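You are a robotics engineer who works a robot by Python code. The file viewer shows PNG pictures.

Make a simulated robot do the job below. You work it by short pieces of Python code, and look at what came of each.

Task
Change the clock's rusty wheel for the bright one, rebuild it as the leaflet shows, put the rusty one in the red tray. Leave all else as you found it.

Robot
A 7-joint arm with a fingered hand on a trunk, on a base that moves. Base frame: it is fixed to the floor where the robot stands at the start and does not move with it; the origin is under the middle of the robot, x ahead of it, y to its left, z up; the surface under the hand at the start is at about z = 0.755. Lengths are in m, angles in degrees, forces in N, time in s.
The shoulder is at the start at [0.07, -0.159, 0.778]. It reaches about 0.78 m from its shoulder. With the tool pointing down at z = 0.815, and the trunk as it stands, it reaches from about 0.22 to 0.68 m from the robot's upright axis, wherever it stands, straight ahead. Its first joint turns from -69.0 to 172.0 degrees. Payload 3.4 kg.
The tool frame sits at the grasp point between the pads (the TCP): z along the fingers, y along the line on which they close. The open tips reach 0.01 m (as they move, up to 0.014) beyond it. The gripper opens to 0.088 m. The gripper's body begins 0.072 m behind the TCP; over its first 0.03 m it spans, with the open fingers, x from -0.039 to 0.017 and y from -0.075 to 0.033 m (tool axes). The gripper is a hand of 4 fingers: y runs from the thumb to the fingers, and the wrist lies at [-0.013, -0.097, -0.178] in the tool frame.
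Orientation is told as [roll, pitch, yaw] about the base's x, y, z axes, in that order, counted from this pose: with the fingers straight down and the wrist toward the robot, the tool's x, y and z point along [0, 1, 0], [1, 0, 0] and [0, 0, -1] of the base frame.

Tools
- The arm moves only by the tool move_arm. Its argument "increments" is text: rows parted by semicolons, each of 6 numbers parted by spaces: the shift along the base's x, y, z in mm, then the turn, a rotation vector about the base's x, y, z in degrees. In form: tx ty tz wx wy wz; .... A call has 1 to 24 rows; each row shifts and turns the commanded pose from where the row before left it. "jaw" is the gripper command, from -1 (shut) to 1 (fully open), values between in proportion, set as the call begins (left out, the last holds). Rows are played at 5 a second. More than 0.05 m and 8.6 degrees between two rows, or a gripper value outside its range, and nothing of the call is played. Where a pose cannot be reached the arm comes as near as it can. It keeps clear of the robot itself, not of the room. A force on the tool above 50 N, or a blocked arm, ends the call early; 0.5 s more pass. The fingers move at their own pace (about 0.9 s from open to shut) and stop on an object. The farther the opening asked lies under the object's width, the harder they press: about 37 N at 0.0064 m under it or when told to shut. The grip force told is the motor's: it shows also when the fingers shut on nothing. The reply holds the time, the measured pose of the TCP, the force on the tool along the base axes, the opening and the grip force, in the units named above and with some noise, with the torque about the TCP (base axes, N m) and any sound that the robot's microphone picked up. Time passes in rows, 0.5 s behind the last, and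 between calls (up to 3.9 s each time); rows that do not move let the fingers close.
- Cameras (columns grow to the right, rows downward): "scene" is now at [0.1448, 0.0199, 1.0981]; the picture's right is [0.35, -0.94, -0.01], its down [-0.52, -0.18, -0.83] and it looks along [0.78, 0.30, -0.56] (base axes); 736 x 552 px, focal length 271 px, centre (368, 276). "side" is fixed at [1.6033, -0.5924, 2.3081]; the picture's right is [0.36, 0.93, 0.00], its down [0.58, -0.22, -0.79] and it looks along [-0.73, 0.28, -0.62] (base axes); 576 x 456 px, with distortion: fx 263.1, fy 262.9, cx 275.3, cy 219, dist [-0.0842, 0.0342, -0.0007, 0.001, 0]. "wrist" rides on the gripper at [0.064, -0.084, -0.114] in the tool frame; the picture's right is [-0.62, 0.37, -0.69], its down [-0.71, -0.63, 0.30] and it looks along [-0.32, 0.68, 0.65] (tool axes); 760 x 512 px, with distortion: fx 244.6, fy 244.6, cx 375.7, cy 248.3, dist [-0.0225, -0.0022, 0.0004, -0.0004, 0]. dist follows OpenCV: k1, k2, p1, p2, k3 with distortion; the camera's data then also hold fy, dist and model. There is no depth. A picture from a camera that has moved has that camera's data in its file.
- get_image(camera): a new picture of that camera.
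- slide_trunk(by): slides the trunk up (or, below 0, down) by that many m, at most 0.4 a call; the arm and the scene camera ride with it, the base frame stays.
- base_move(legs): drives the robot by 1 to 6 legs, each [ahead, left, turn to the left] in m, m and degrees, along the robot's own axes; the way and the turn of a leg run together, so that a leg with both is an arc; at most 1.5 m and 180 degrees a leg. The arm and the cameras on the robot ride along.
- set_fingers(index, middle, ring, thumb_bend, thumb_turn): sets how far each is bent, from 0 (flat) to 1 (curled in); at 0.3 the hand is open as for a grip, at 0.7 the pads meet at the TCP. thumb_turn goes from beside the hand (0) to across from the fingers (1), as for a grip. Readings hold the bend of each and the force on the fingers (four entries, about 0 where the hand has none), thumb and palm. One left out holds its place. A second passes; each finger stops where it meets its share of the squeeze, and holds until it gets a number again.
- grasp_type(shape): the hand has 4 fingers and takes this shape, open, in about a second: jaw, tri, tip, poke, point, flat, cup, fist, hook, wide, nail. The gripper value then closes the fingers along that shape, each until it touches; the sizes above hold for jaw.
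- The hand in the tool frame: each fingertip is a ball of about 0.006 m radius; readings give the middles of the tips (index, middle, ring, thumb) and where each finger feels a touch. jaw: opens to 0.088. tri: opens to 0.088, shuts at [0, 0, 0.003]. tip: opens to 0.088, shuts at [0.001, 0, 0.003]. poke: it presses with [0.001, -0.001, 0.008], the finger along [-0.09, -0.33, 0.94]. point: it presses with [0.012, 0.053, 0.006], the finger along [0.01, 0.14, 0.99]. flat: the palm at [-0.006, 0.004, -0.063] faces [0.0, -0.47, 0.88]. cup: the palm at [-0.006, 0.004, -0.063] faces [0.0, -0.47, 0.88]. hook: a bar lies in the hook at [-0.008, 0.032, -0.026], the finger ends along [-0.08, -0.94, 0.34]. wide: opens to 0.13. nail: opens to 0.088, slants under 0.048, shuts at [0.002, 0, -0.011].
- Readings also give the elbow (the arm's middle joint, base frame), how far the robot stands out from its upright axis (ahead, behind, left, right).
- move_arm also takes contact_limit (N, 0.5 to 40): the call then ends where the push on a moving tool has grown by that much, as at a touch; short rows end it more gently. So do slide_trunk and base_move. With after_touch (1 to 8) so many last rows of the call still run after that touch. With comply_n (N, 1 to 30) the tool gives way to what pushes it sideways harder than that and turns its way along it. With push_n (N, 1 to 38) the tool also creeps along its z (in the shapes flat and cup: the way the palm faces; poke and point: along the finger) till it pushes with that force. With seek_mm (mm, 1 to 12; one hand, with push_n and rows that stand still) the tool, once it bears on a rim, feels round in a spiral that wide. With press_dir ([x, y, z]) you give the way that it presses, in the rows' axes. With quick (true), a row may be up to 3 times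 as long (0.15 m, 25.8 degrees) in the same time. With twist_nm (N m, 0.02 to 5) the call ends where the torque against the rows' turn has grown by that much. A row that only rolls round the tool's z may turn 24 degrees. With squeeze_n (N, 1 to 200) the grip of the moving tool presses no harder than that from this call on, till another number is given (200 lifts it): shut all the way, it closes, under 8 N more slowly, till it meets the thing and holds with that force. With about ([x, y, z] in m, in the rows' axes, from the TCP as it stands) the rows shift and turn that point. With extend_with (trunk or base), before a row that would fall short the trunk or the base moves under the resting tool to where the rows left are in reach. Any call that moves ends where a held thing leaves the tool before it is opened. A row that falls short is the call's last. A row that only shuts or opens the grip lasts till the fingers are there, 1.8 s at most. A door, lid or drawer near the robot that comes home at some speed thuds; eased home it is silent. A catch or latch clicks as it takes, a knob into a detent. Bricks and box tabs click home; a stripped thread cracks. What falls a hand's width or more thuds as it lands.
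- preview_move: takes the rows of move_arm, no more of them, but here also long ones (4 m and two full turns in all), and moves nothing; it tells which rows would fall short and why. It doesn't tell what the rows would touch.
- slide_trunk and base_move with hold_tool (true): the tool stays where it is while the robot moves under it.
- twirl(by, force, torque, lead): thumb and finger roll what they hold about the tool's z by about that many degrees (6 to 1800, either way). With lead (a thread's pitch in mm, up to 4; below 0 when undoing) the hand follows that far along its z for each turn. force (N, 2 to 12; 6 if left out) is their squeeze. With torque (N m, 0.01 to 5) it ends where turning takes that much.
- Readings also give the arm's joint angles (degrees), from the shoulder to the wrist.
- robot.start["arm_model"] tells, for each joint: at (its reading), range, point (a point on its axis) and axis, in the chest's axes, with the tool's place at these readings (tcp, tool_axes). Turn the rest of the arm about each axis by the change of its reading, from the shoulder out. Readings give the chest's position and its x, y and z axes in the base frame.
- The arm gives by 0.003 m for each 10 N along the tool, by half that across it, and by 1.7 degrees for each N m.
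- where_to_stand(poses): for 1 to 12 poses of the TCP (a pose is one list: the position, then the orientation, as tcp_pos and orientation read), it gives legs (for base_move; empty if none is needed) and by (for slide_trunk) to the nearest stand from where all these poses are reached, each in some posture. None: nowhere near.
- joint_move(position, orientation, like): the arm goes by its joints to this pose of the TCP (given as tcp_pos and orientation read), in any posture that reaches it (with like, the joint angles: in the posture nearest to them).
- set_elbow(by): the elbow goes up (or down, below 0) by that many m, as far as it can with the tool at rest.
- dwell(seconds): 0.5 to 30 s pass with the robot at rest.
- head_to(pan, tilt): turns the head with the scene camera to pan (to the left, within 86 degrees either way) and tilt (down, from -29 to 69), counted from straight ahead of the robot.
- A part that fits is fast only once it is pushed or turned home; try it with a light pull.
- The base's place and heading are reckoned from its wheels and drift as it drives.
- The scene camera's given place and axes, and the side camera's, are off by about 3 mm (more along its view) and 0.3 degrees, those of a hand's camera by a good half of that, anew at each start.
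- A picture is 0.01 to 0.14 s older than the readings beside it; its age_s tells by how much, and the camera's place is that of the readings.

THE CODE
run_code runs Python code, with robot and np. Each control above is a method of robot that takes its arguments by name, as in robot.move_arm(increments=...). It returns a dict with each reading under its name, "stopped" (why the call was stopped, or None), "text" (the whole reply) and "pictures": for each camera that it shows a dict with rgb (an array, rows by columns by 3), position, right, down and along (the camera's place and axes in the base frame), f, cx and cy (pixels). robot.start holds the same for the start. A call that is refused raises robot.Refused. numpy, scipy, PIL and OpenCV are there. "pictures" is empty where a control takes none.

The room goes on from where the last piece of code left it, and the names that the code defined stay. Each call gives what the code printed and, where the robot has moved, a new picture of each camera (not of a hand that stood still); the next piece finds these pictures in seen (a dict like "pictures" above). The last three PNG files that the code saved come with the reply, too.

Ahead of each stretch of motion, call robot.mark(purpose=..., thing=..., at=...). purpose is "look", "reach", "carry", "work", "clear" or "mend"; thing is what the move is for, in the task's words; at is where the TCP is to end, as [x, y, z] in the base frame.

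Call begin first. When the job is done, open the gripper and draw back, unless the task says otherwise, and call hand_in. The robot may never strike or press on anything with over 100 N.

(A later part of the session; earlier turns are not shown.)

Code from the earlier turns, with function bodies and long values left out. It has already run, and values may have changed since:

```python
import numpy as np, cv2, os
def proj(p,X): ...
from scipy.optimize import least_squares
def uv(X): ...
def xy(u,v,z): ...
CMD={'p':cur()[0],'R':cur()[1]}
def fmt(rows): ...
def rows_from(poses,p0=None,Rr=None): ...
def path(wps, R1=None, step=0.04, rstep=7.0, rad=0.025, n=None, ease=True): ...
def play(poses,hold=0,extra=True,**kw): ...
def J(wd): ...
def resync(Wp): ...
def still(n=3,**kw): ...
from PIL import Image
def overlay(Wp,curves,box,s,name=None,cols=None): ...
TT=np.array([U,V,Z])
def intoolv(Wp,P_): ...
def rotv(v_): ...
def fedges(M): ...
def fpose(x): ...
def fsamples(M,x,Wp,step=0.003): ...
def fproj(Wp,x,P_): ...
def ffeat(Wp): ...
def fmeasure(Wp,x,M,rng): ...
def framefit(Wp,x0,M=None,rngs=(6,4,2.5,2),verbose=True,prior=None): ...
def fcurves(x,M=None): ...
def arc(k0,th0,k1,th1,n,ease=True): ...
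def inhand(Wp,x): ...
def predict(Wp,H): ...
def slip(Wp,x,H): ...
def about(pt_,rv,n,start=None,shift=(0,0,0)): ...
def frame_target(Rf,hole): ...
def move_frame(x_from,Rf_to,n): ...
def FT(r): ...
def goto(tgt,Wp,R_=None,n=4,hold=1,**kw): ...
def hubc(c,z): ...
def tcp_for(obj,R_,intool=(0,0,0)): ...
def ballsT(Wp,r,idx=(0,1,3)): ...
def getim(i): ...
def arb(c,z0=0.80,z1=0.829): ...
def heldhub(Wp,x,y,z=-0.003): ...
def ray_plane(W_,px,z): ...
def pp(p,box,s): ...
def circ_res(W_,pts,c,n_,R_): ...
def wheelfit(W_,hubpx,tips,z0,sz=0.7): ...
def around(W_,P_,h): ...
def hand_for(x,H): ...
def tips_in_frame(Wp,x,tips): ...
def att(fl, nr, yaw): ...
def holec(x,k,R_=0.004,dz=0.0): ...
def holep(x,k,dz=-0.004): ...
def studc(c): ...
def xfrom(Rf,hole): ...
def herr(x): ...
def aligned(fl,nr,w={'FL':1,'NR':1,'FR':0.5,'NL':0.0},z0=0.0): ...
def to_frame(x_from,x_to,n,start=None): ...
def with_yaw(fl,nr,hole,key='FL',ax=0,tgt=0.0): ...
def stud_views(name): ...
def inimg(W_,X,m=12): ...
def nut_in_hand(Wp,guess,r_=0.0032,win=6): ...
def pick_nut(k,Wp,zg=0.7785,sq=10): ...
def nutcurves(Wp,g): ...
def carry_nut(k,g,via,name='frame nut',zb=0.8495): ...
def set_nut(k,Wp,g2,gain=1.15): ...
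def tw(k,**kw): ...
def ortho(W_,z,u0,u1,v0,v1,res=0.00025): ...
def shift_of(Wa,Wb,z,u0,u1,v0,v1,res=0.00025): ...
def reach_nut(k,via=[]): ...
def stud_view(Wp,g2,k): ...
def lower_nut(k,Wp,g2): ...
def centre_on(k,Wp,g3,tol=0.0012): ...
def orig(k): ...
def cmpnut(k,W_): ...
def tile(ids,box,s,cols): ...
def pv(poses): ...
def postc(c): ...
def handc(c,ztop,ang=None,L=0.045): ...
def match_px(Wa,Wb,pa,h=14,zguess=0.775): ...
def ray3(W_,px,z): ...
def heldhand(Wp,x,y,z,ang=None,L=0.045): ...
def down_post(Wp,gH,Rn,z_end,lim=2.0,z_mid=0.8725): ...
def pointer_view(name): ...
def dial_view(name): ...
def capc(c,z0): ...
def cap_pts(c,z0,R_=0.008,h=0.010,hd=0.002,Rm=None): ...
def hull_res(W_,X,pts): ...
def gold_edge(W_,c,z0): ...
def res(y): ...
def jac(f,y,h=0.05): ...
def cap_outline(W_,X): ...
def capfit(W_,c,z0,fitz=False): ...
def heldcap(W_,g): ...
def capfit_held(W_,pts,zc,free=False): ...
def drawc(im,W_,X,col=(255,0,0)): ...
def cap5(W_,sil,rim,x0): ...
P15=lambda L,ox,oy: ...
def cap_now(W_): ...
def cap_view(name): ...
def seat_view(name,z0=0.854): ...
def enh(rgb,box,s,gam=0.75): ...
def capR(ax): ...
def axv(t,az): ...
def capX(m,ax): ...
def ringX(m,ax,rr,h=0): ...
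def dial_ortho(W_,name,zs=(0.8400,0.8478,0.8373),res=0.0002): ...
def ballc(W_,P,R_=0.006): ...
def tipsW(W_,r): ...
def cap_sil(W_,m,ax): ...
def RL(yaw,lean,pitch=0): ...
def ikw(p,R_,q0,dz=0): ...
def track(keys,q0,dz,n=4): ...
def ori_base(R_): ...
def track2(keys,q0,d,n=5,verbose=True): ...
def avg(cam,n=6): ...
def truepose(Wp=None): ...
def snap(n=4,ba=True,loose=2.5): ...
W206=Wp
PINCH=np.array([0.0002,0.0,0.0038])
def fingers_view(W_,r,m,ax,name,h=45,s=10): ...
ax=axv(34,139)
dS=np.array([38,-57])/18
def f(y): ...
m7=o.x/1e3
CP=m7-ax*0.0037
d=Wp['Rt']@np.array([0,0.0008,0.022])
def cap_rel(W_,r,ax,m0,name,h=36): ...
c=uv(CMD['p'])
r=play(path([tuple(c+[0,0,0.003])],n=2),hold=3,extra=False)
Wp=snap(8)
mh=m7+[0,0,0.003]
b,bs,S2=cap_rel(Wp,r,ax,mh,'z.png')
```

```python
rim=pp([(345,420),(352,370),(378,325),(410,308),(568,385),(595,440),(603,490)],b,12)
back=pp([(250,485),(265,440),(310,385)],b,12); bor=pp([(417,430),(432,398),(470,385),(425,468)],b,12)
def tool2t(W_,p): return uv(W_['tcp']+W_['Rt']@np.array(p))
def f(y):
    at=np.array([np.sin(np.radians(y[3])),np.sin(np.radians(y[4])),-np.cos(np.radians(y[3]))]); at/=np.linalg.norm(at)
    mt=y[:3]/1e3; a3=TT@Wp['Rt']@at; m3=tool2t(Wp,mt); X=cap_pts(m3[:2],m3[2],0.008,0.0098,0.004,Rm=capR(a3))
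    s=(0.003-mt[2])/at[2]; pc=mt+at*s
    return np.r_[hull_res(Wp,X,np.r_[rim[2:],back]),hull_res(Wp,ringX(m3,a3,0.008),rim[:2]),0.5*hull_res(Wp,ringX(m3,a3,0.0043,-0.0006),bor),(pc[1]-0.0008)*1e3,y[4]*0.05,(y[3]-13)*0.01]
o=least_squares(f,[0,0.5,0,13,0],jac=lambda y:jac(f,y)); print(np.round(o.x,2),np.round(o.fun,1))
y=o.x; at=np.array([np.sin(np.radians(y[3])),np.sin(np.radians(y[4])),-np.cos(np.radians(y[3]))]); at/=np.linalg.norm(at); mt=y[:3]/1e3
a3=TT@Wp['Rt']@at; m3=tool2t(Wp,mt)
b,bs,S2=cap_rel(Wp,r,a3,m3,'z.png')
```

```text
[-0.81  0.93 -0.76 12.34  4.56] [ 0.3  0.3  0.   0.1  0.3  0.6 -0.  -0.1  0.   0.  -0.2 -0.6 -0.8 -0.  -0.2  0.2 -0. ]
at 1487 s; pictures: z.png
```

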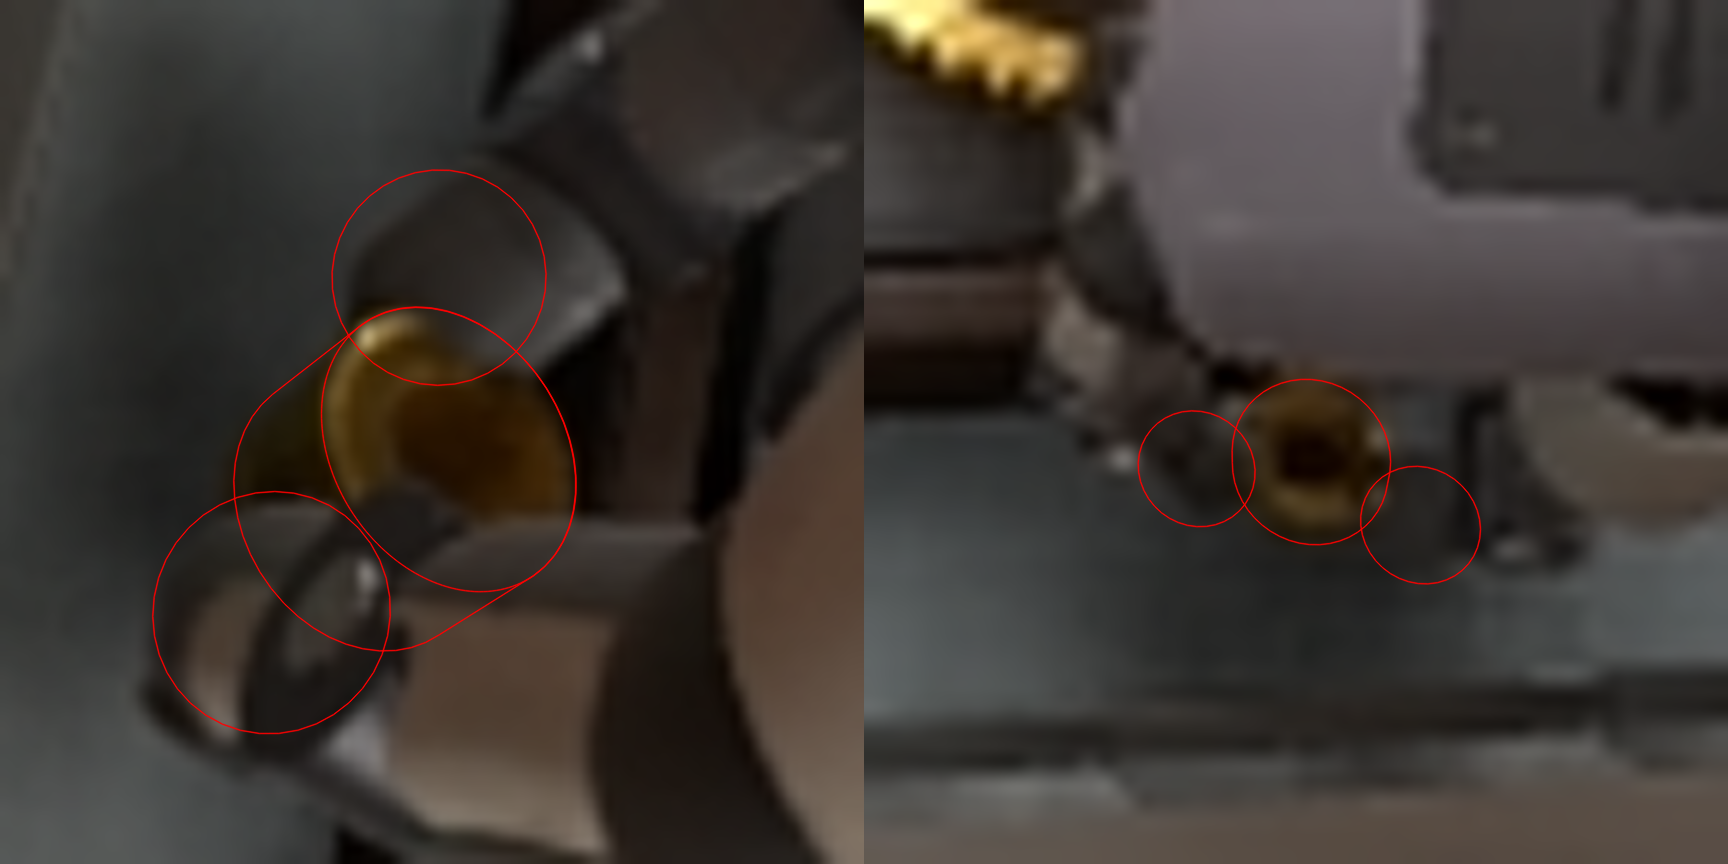

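```python
from scipy.interpolate import PchipInterpolator
def keyed(keys,fn=None):
    """keys: (row, u,v,z, yaw, lean); smooth rows, starting at rest"""
    K=np.array(keys,float); K2=np.vstack([K[0]-[1,0,0,0,0,0],K,K[-1]+[1,0,0,0,0,0]]); P=PchipInterpolator(K2[:,0],K2[:,1:])
    return [(xy(*P(i)[:3]),RL(*P(i)[3:5])) for i in range(int(K[0,0])+1,int(K[-1,0])+1)]
robot.mark(purpose='mend',thing='cap, to be turned over on the free part of the mat',at=[float(x) for x in xy(0.545,0.52,0.777)])
resync(Wp); c=uv(CMD['p']); CMD['R']=RL(65,19)
P=keyed([(0,*c,65,19),(3,0.485,0.250,0.791,65,30),(8,0.488,0.345,0.792,62,42),(14,0.535,0.49,0.795,52,63),(18,0.545,0.52,0.790,50,70)])
pv(P)
r=play(P,hold=1,extra=False); FT(r)
Wp=snap(8); a3=TT@Wp['Rt']@at; m3=tool2t(Wp,mt); print(a3,m3)
b,bs,S2=cap_rel(Wp,r,a3,m3,'z.png')
```

```text
would fall short: row 8 (row 8: joint 4 at its end (1 is at the shoulder); short by 0.011 m and 2.0 degrees; another posture of the arm reaches the last pose; with extend_with the robot looks for a place from which the rows are in reach)
t 1489.5 uvz [0.4889 0.3294 0.7921] ori [-40.42  -0.06  62.43] F [ 0.61 -0.21  0.1 ] T [-0.006 -0.013  0.   ] w 0.0 gf 3.1 stop stopped in row 9: the held thing left the tool; the commanded pose is now the measured one
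   > out of reach, approached as far as the arm can: row 8 (row 8: joint 4 at its end (1 is at the shoulder); short by 0.011 m and 2.0 degrees)
   > stopped in row 9: the held thing left the tool; the commanded pose is now the measured one
   F uvz [ 0.61 -0.21  0.1 ] T uvz [-0.006 -0.013  0.   ] w 0.0 ff [0.0, 0.1, 0.0, 0.1, 0.0, 0.1] tips [[0.0011, 0.0049, 0.0044], [-0.0001, -0.0044, 0.0026]] touch None stopped in row 9: the held thing left the tool; the commanded pose is now the measured one
snap 211 tcp [0.4885 0.331  0.7927] ori [-40.36   0.01  62.44] -cmd [-0.4  1.6  0.6] eps [-0.4  1.6  0.6] n 281
[-0.6663  0.4373  0.604 ] [0.489  0.3317 0.7938]
at 1490 s; pictures: scene, wrist, side, z.png
```

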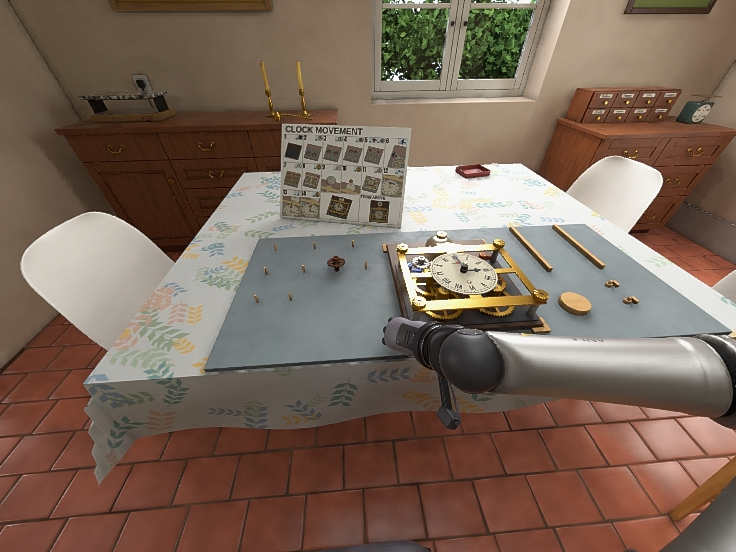

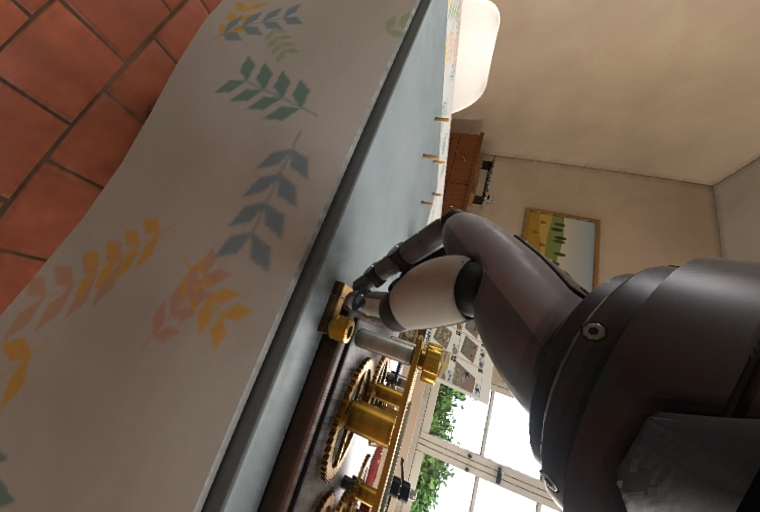

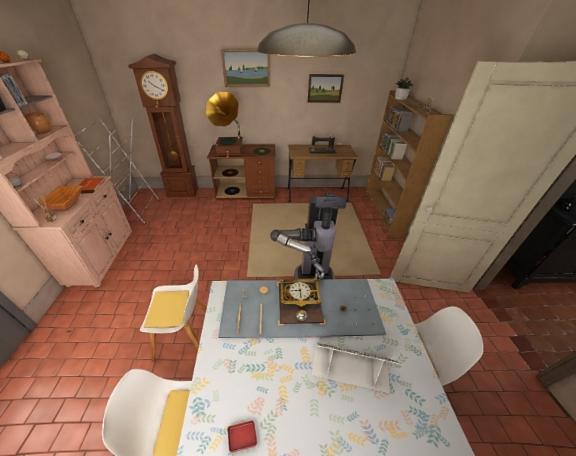

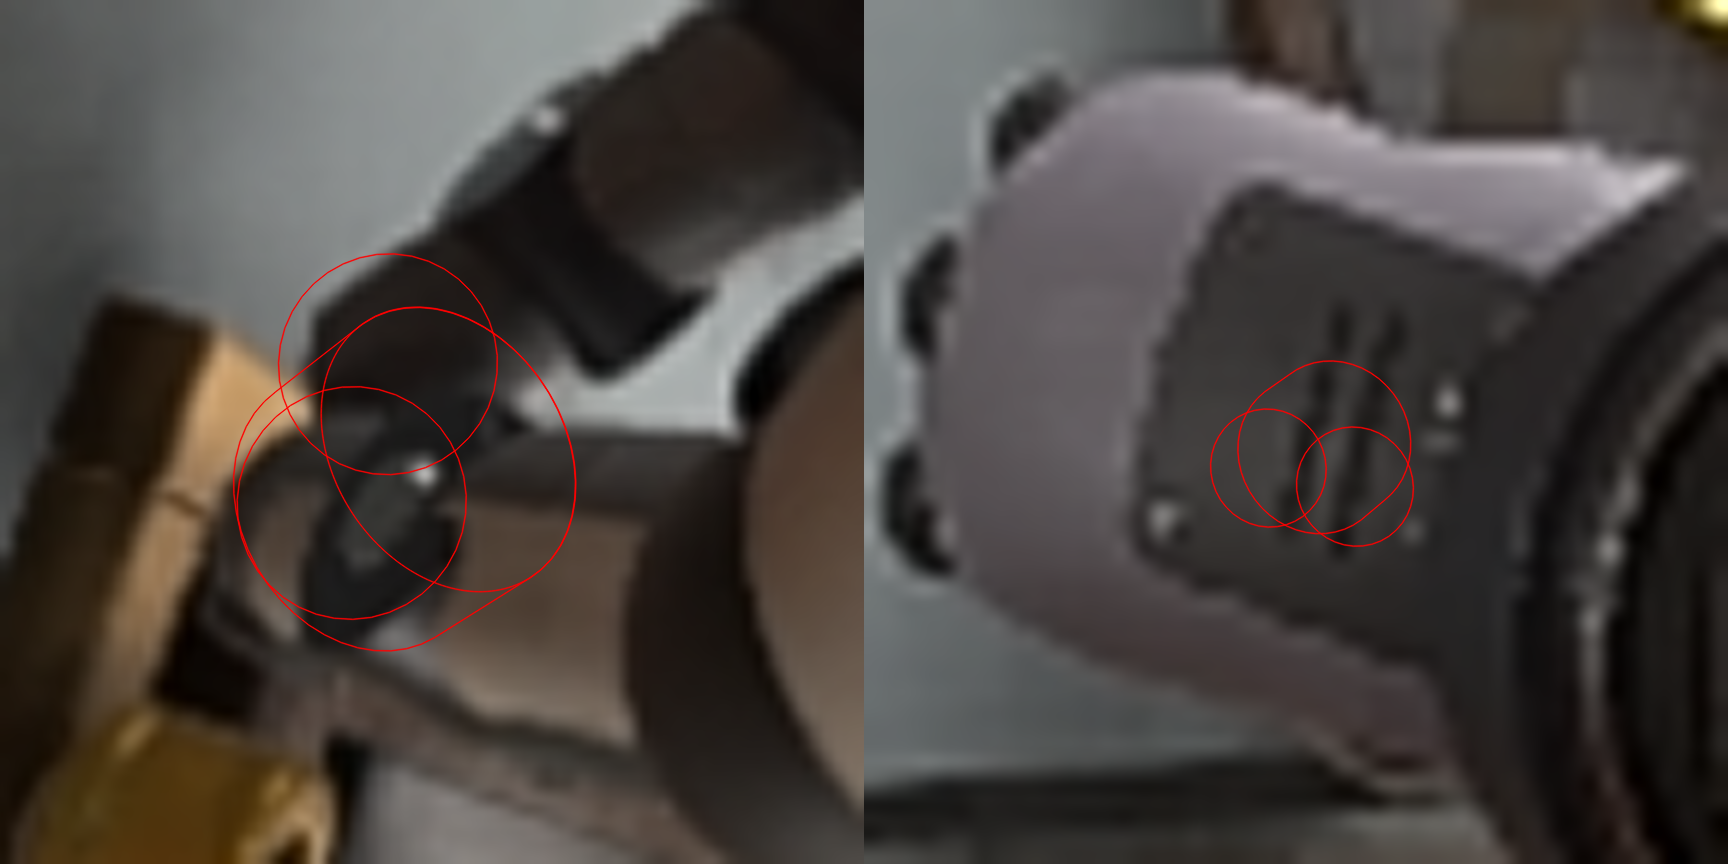

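```python
W211=Wp
W2=avg('wrist',12)
Image.fromarray(np.hstack([enh(W211['rgb'],(300,270,400,370),9,0.6),enh(W2['rgb'],(300,270,400,370),9,0.6)])).save('z.png')
print(robot.get_image(camera='wrist').get('clock'))
```

```text
None
at 1490 s; pictures: z.png
```

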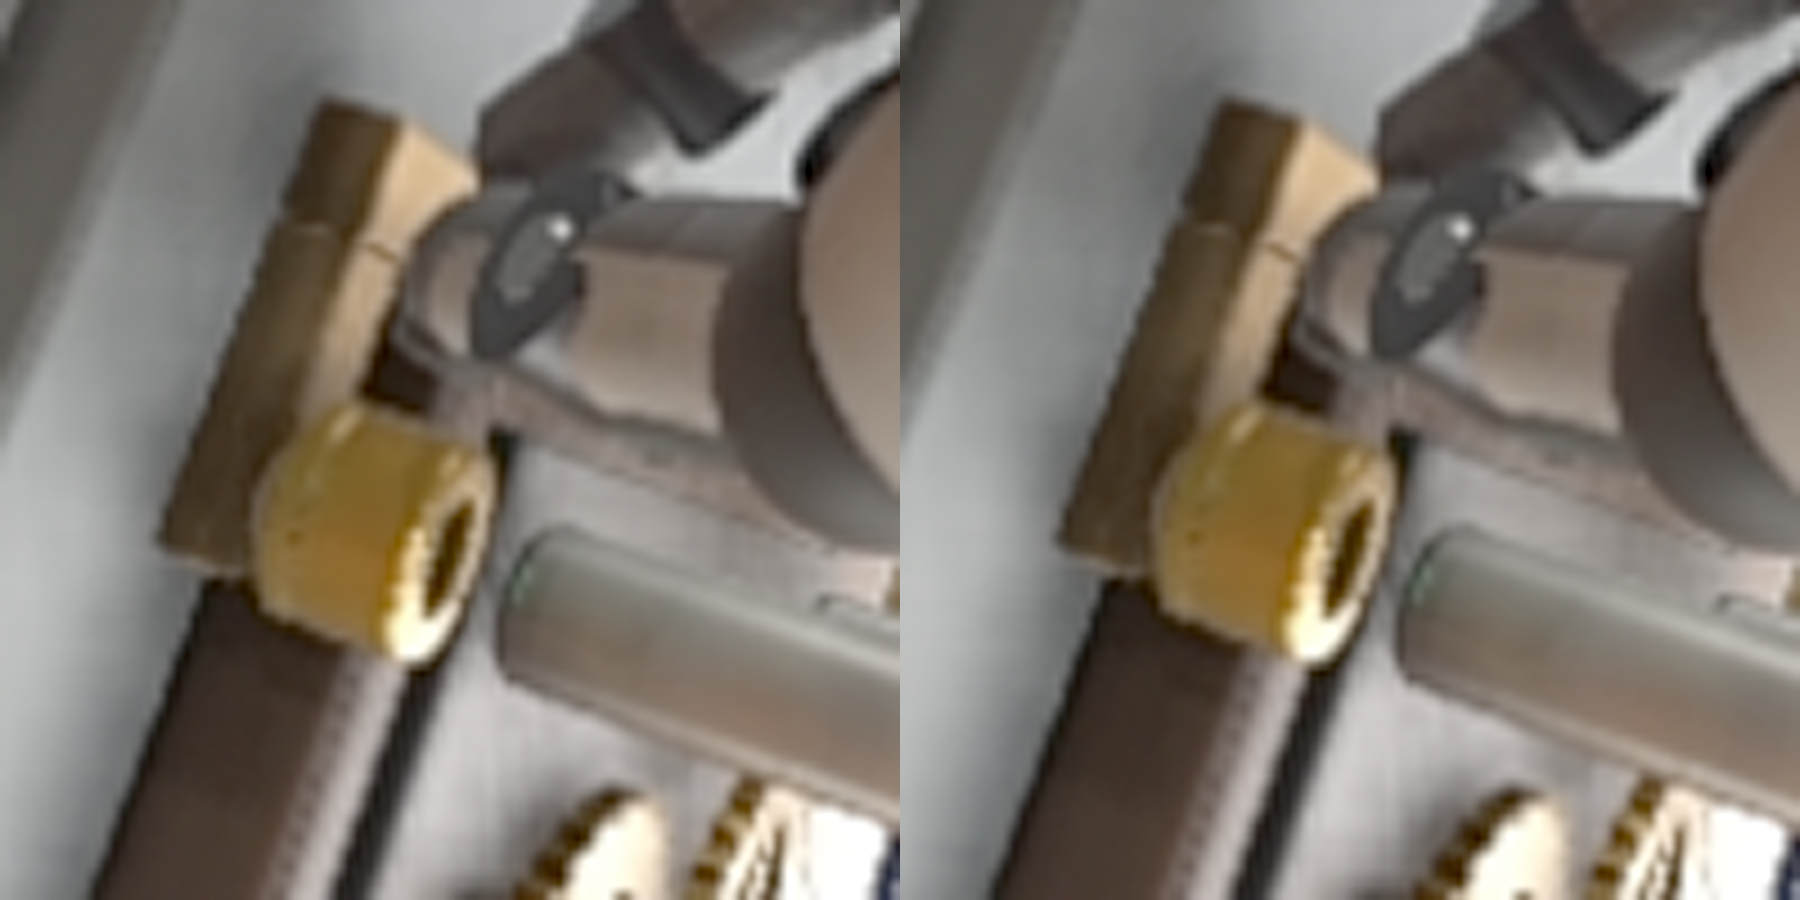

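```python
bb=(300,270,400,370)
s11=pp([(255,520),(268,480),(305,432),(345,405),(375,405),(460,422),(490,450),(497,500),(485,570),(455,635),(420,670),(385,660),(290,625),(262,600)],bb,9)
bo11=pp([(450,557)],bb,9); rim11=pp([(378,600),(392,530),(425,460)],bb,9)
def f(y):
    a3=axv(y[3],y[4]); X=cap_pts(y[:2]/1e3,y[2]/1e3,0.008,0.0098,y[5]/1e3,Rm=capR(a3))
    return np.r_[hull_res(W211,X,s11),(proj(W211,xy(*(y[:3]/1e3+a3*0.0006)))-bo11).ravel(),0.5*hull_res(W211,ringX(y[:3]/1e3,a3,0.008),rim11)]
o=least_squares(f,[500,290,790,10,137,3],jac=lambda y:jac(f,y)); print(np.round(o.x,2),np.round(o.fun,1))
m=o.x[:3]/1e3; ax=axv(*o.x[3:5]); X=cap_pts(m[:2],m[2],0.008,0.0098,o.x[5]/1e3,Rm=capR(ax)); print('low',(X@TT.T)[:,2].min(),'cam',uv(np.array(W211['position'])))
for px,z in (((158,543),0.7677),((322,97),0.7677)): print('block foot',uv(ray3(W211,pp(px,bb,9),z)))
for px in ((405,118),(368,245)):
    print([np.round(uv(ray3(W211,pp(px,bb,9),z)),4) for z in (0.774,0.776,0.778)])
overlay(W211,[cap_outline(W211,X),ringX(m,ax,0.008)],bb,9,'z.png');
Image.fromarray(ortho(W206,0.776,0.46,0.56,0.22,0.36,0.00015)).save('w.png')
```

```text
[  495.25   306.74   790.27  -317.45 -1080.28     3.56] [ 0.1  0.  -0.3 -0.2 -0.3  1.  -0.1 -0.4 -0.1  0.1  0.5 -0.1 -0.7  0.2 -0.4 -0.5  0.2  0.3  0.5]
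low 0.7777744344825333 cam [0.3384 0.3137 0.8387]
block foot [0.5004 0.3001 0.7677]
block foot [0.4992 0.3353 0.7677]
[array([0.5014, 0.3359, 0.774 ]), array([0.4964, 0.3352, 0.776 ]), array([0.4913, 0.3345, 0.778 ])]
[array([0.5034, 0.3259, 0.774 ]), array([0.4983, 0.3255, 0.776 ]), array([0.4932, 0.3251, 0.778 ])]
at 1490 s; pictures: z.png, w.png
```

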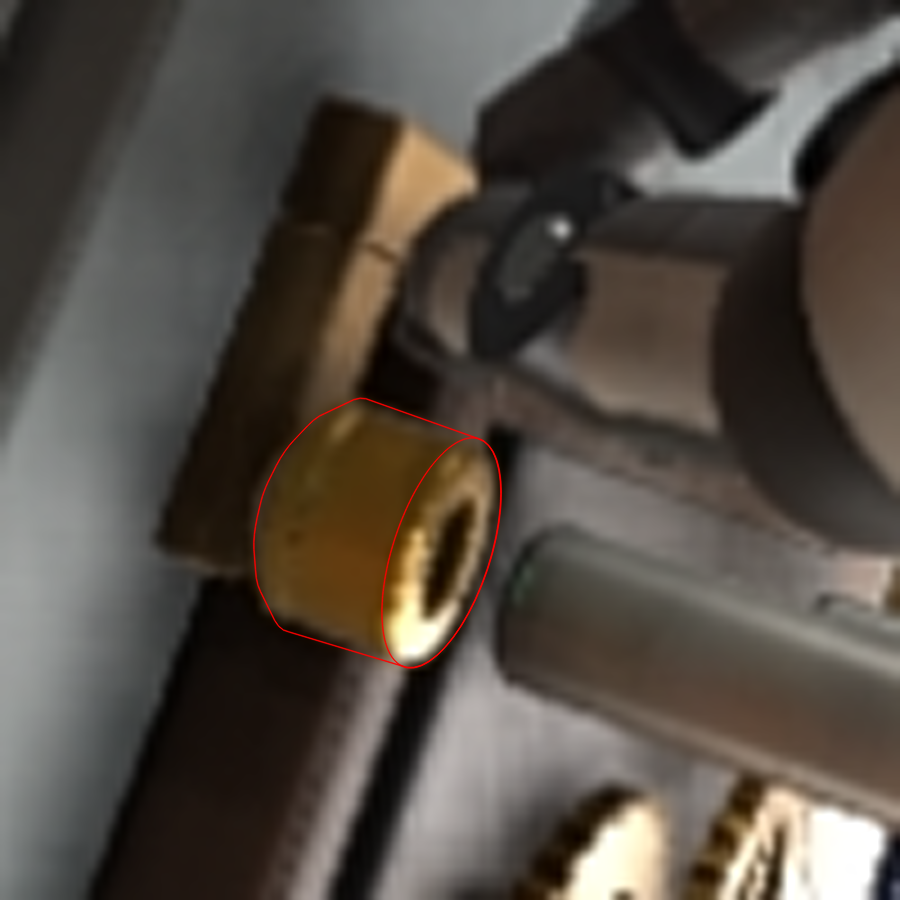

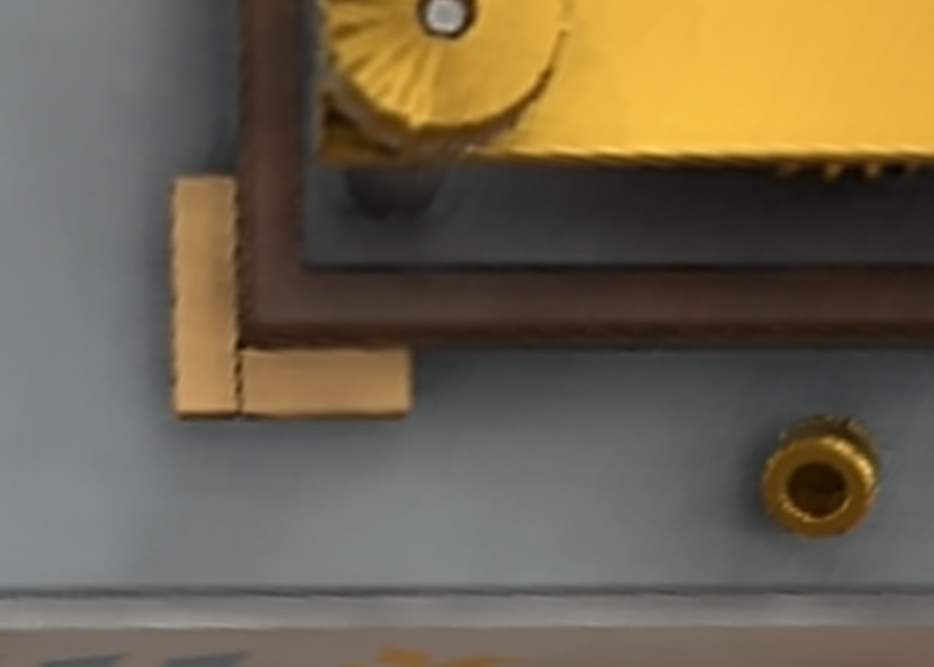

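```python
def axy(a,b): v_=np.array([np.tan(np.radians(a)),np.tan(np.radians(b)),1]); return v_/np.linalg.norm(v_)
def f(y):
    a3=axy(y[3],y[4]); X=cap_pts(y[:2]/1e3,y[2]/1e3,0.008,0.0098,y[5]/1e3,Rm=capR(a3))
    return np.r_[hull_res(W211,X,s11),(proj(W211,xy(*(y[:3]/1e3+a3*0.0006)))-bo11).ravel(),0.5*hull_res(W211,ringX(y[:3]/1e3,a3,0.008),rim11)]
o=least_squares(f,[499,307,789,-5,0,3],jac=lambda y:jac(f,y),bounds=([400,250,700,-30,-30,0],[600,350,900,10,30,8])); print(np.round(o.x,2),np.round(o.fun,1))
m=o.x[:3]/1e3; ax=axy(*o.x[3:5]); X=cap_pts(m[:2],m[2],0.008,0.0098,o.x[5]/1e3,Rm=capR(ax)); print('low',(X@TT.T)[:,2].min())
r=robot.dwell(seconds=0.5); print(r['clock'],[l for l in r['text'].split('\n') if 'sound' in l or 'heard' in l])
W2=avg('wrist',8)
Image.fromarray(np.hstack([overlay(W211,[cap_outline(W211,X),ringX(m,ax,0.008)],bb,9),enh(W2['rgb'],bb,9,0.6)])).save('z.png')
```

```text
[491.43 306.96 791.61  -8.34   2.64   3.6 ] [ 0.1  0.  -0.4 -0.2  0.   0.8 -0.2 -0.3 -0.1  0.1  0.3 -0.2 -0.5  0.4 -0.1 -0.5  0.1  0.1  0.2]
low 0.7783167827271186
1490.0 []
at 1490 s; pictures: scene, wrist, side, z.png
```

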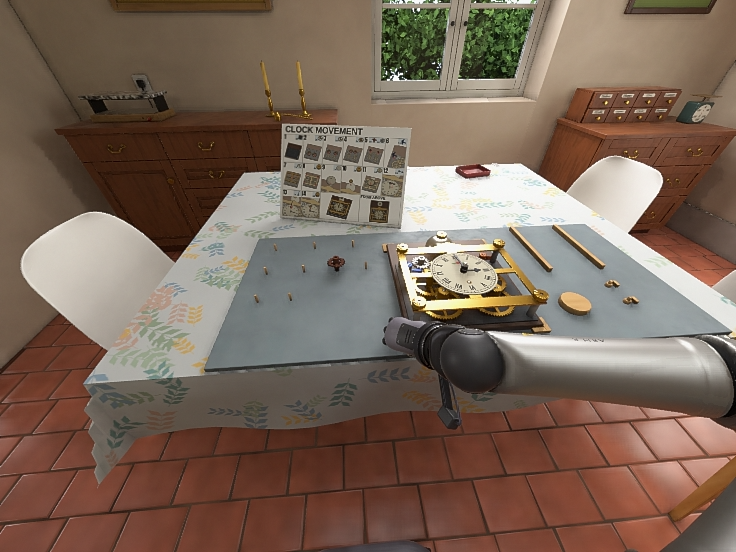

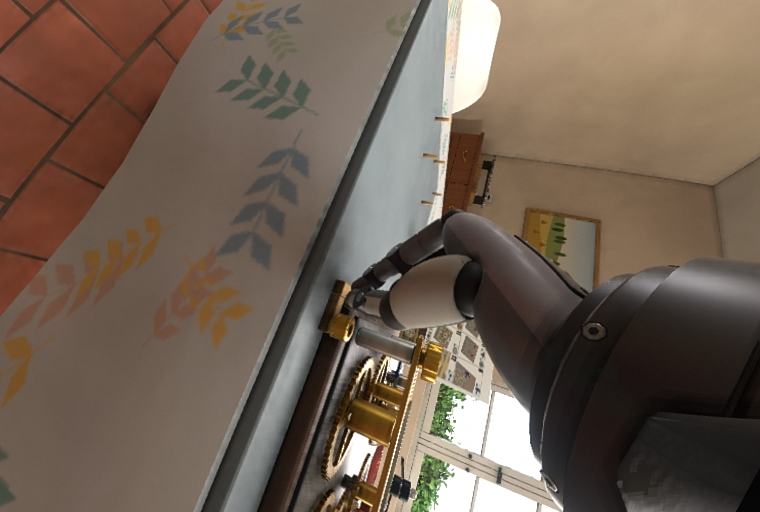

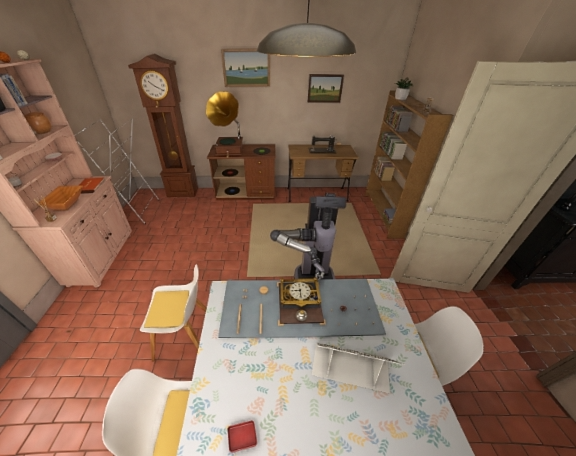

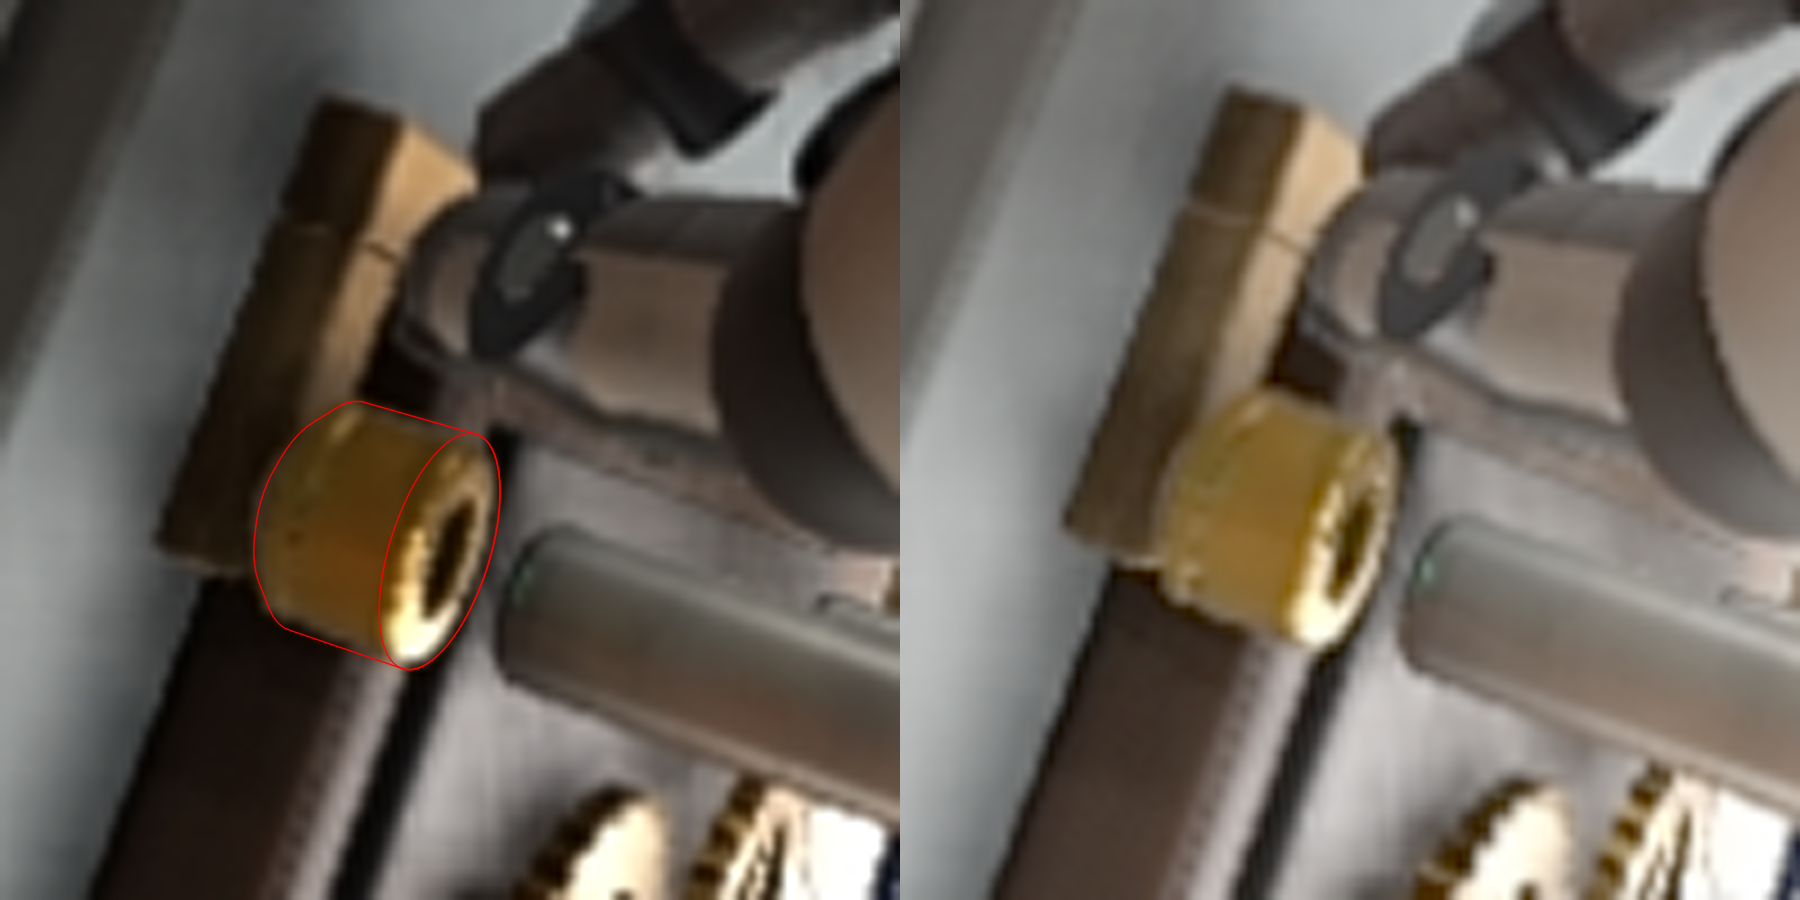

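```python
Wp=snap(6); resync(Wp); c=uv(CMD['p'])
RG=RL(88,42); CP=np.array([0.500,0.3065,0.7848])
tg=tcp_for(CP,RG,PINCH); zt=TT@RG[:,2]; pre=tg-zt*0.022; print(tg,pre)
robot.mark(purpose='mend',thing='cap, slipped onto the corner block',at=[float(x) for x in xy(*tg)])
P=keyed([(0,*c,62.4,40.3),(3,0.482,0.322,0.803,72,41),(7,*pre,88,42)])
t_=robot.preview_move(increments=fmt(rows_from(P+[(xy(*tg),RG),(xy(*(tg+[-0.003,0,0.006])),RG),(xy(0.497,0.355,0.794),RL(85,40)),(xy(0.55,0.42,0.79),RL(50,10)),(xy(0.58,0.48,0.785),RL(10,-53))])))['text']; print(t_[:300])
if t_.startswith('every'):
    r=play(P,hold=2,jaw=J(0.027),squeeze_n=8)
    Wp=snap(8); m=np.array([0.4995,0.3065,0.7888]); ax=axy(-8,2)
    b,bs,S2=cap_rel(Wp,r,ax,m,'z.png')
```

```text
snap 212 tcp [0.4885 0.3296 0.793 ] ori [-40.36   0.09  62.44] -cmd [-0.4  0.3  0.9] eps [-0.3  0.5  0.9] n 583
[0.4984 0.3059 0.7885] [0.4837 0.3064 0.8048]
every row is in reach
fingertips at the last pose, as now bent (base frame): [[0.71, 0.26, 0.782], [0.696, 0.219, 0.804], [0.691, 0.206, 0.797], [0.702, 0.26, 0.782]]
t 1492.2 uvz [0.4834 0.3048 0.8055] ori [-41.91  -0.03  88.08] F [ 0.3   1.81 -1.2 ] T [-0.009 -0.003 -0.02 ] w 0.0238 gf 0.1 stop None
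   cmd [0.4837 0.3064 0.8048] tips [[0.0008, 0.0191, 0.004], [-0.0068, -0.0025, -0.0389], [-0.0209, -0.0061, -0.0466], [0.0002, -0.02, 0.0026]] ff [0.0, 0.1, 0.0, 0.0, 0.1, 0.0] q [146.5, 82.0, 42.4, 137.9, -88.3, -38.0, -44.7]
   > mean force: [-0.11, -0.32, 0.16]
snap 213 tcp [0.4842 0.3069 0.8045] ori [-41.89   0.03  88.  ] -cmd [ 0.5  0.6 -0.4] eps [ 0.7  2.1 -1. ] n 243
at 1492 s; pictures: scene, wrist, side, z.png
```

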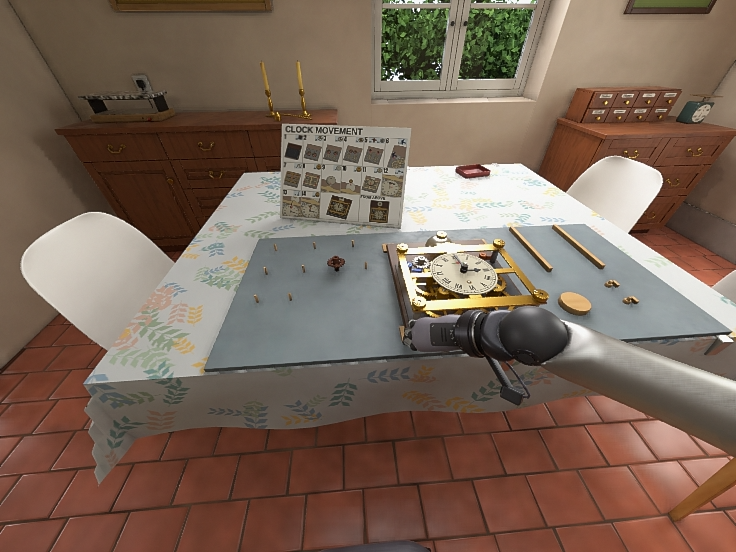

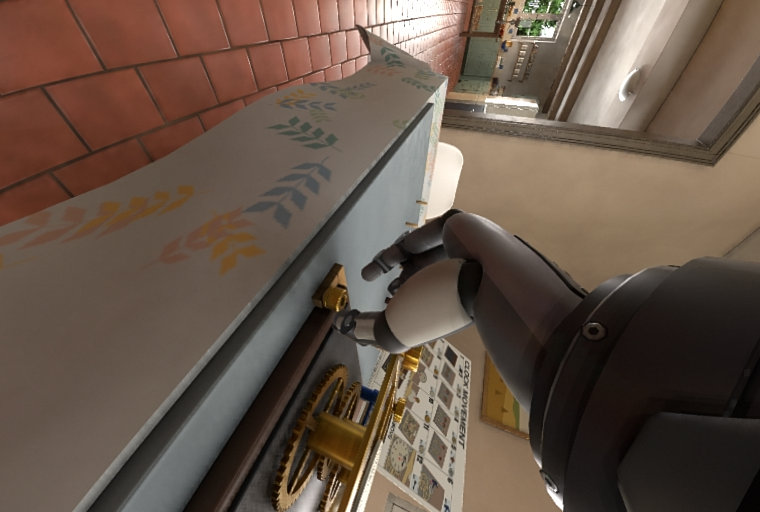

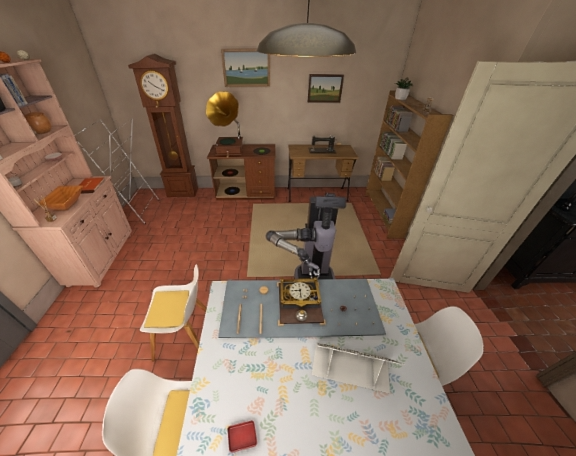

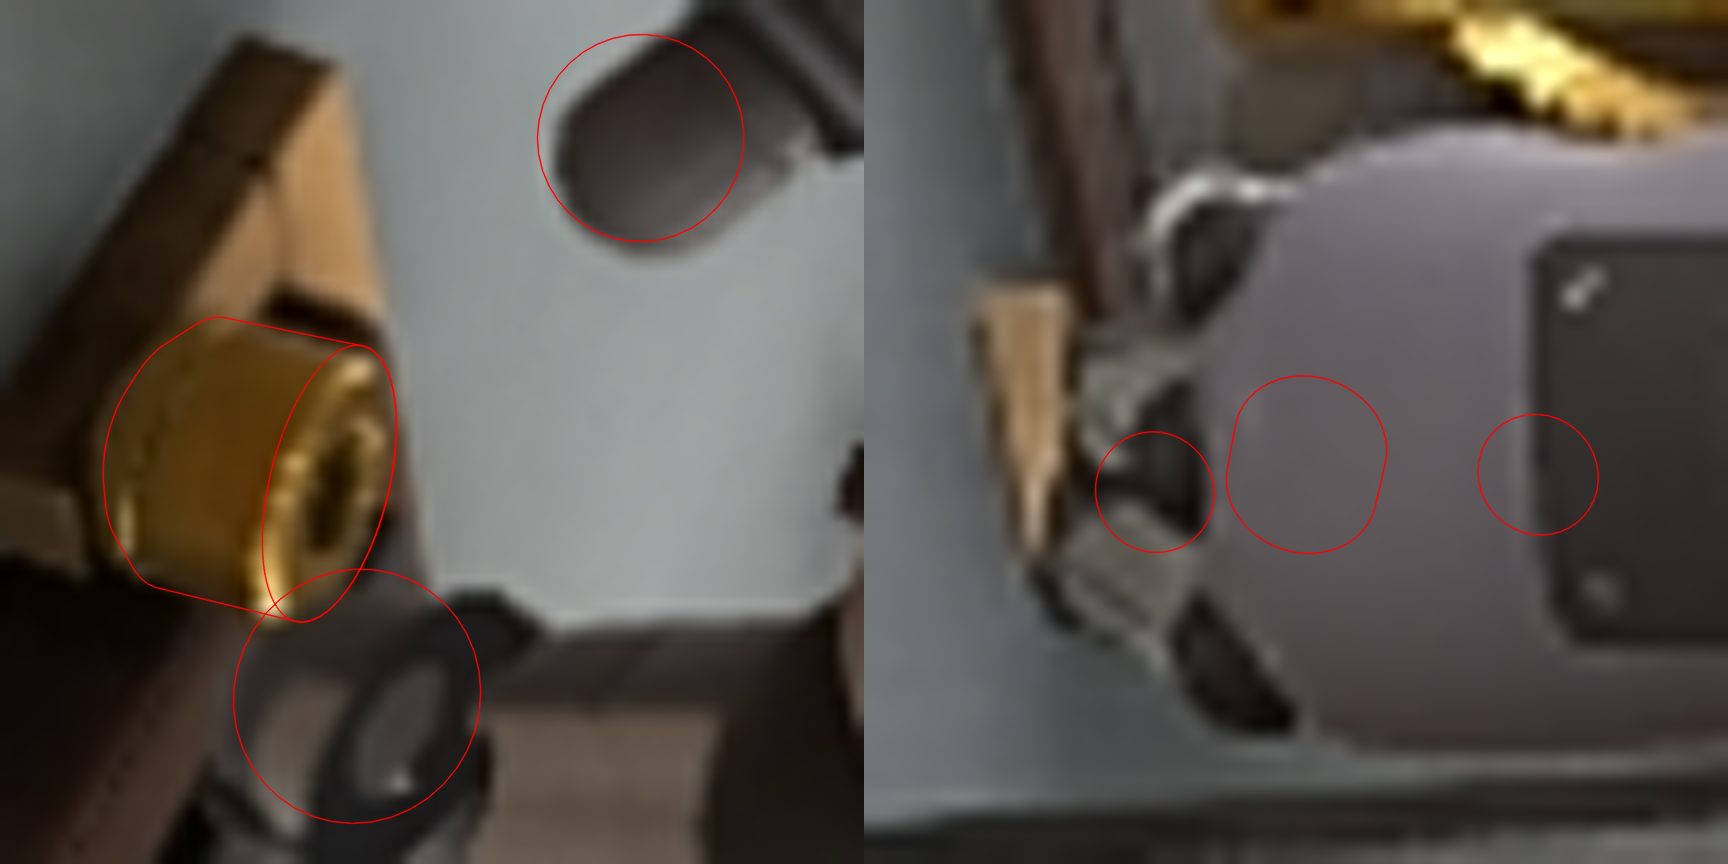

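```python
W213=Wp; W212=getim(212)
b3=(305,255,365,325); b2=(308,275,368,350)
A_=enh(W212['rgb'],(308,275,368,350),15,0.5); B_=enh(W213['rgb'],(305,255,365,330),15,0.5)
Image.fromarray(np.hstack([A_,B_])).save('z.png')
```

```text
at 1492 s; pictures: z.png
```

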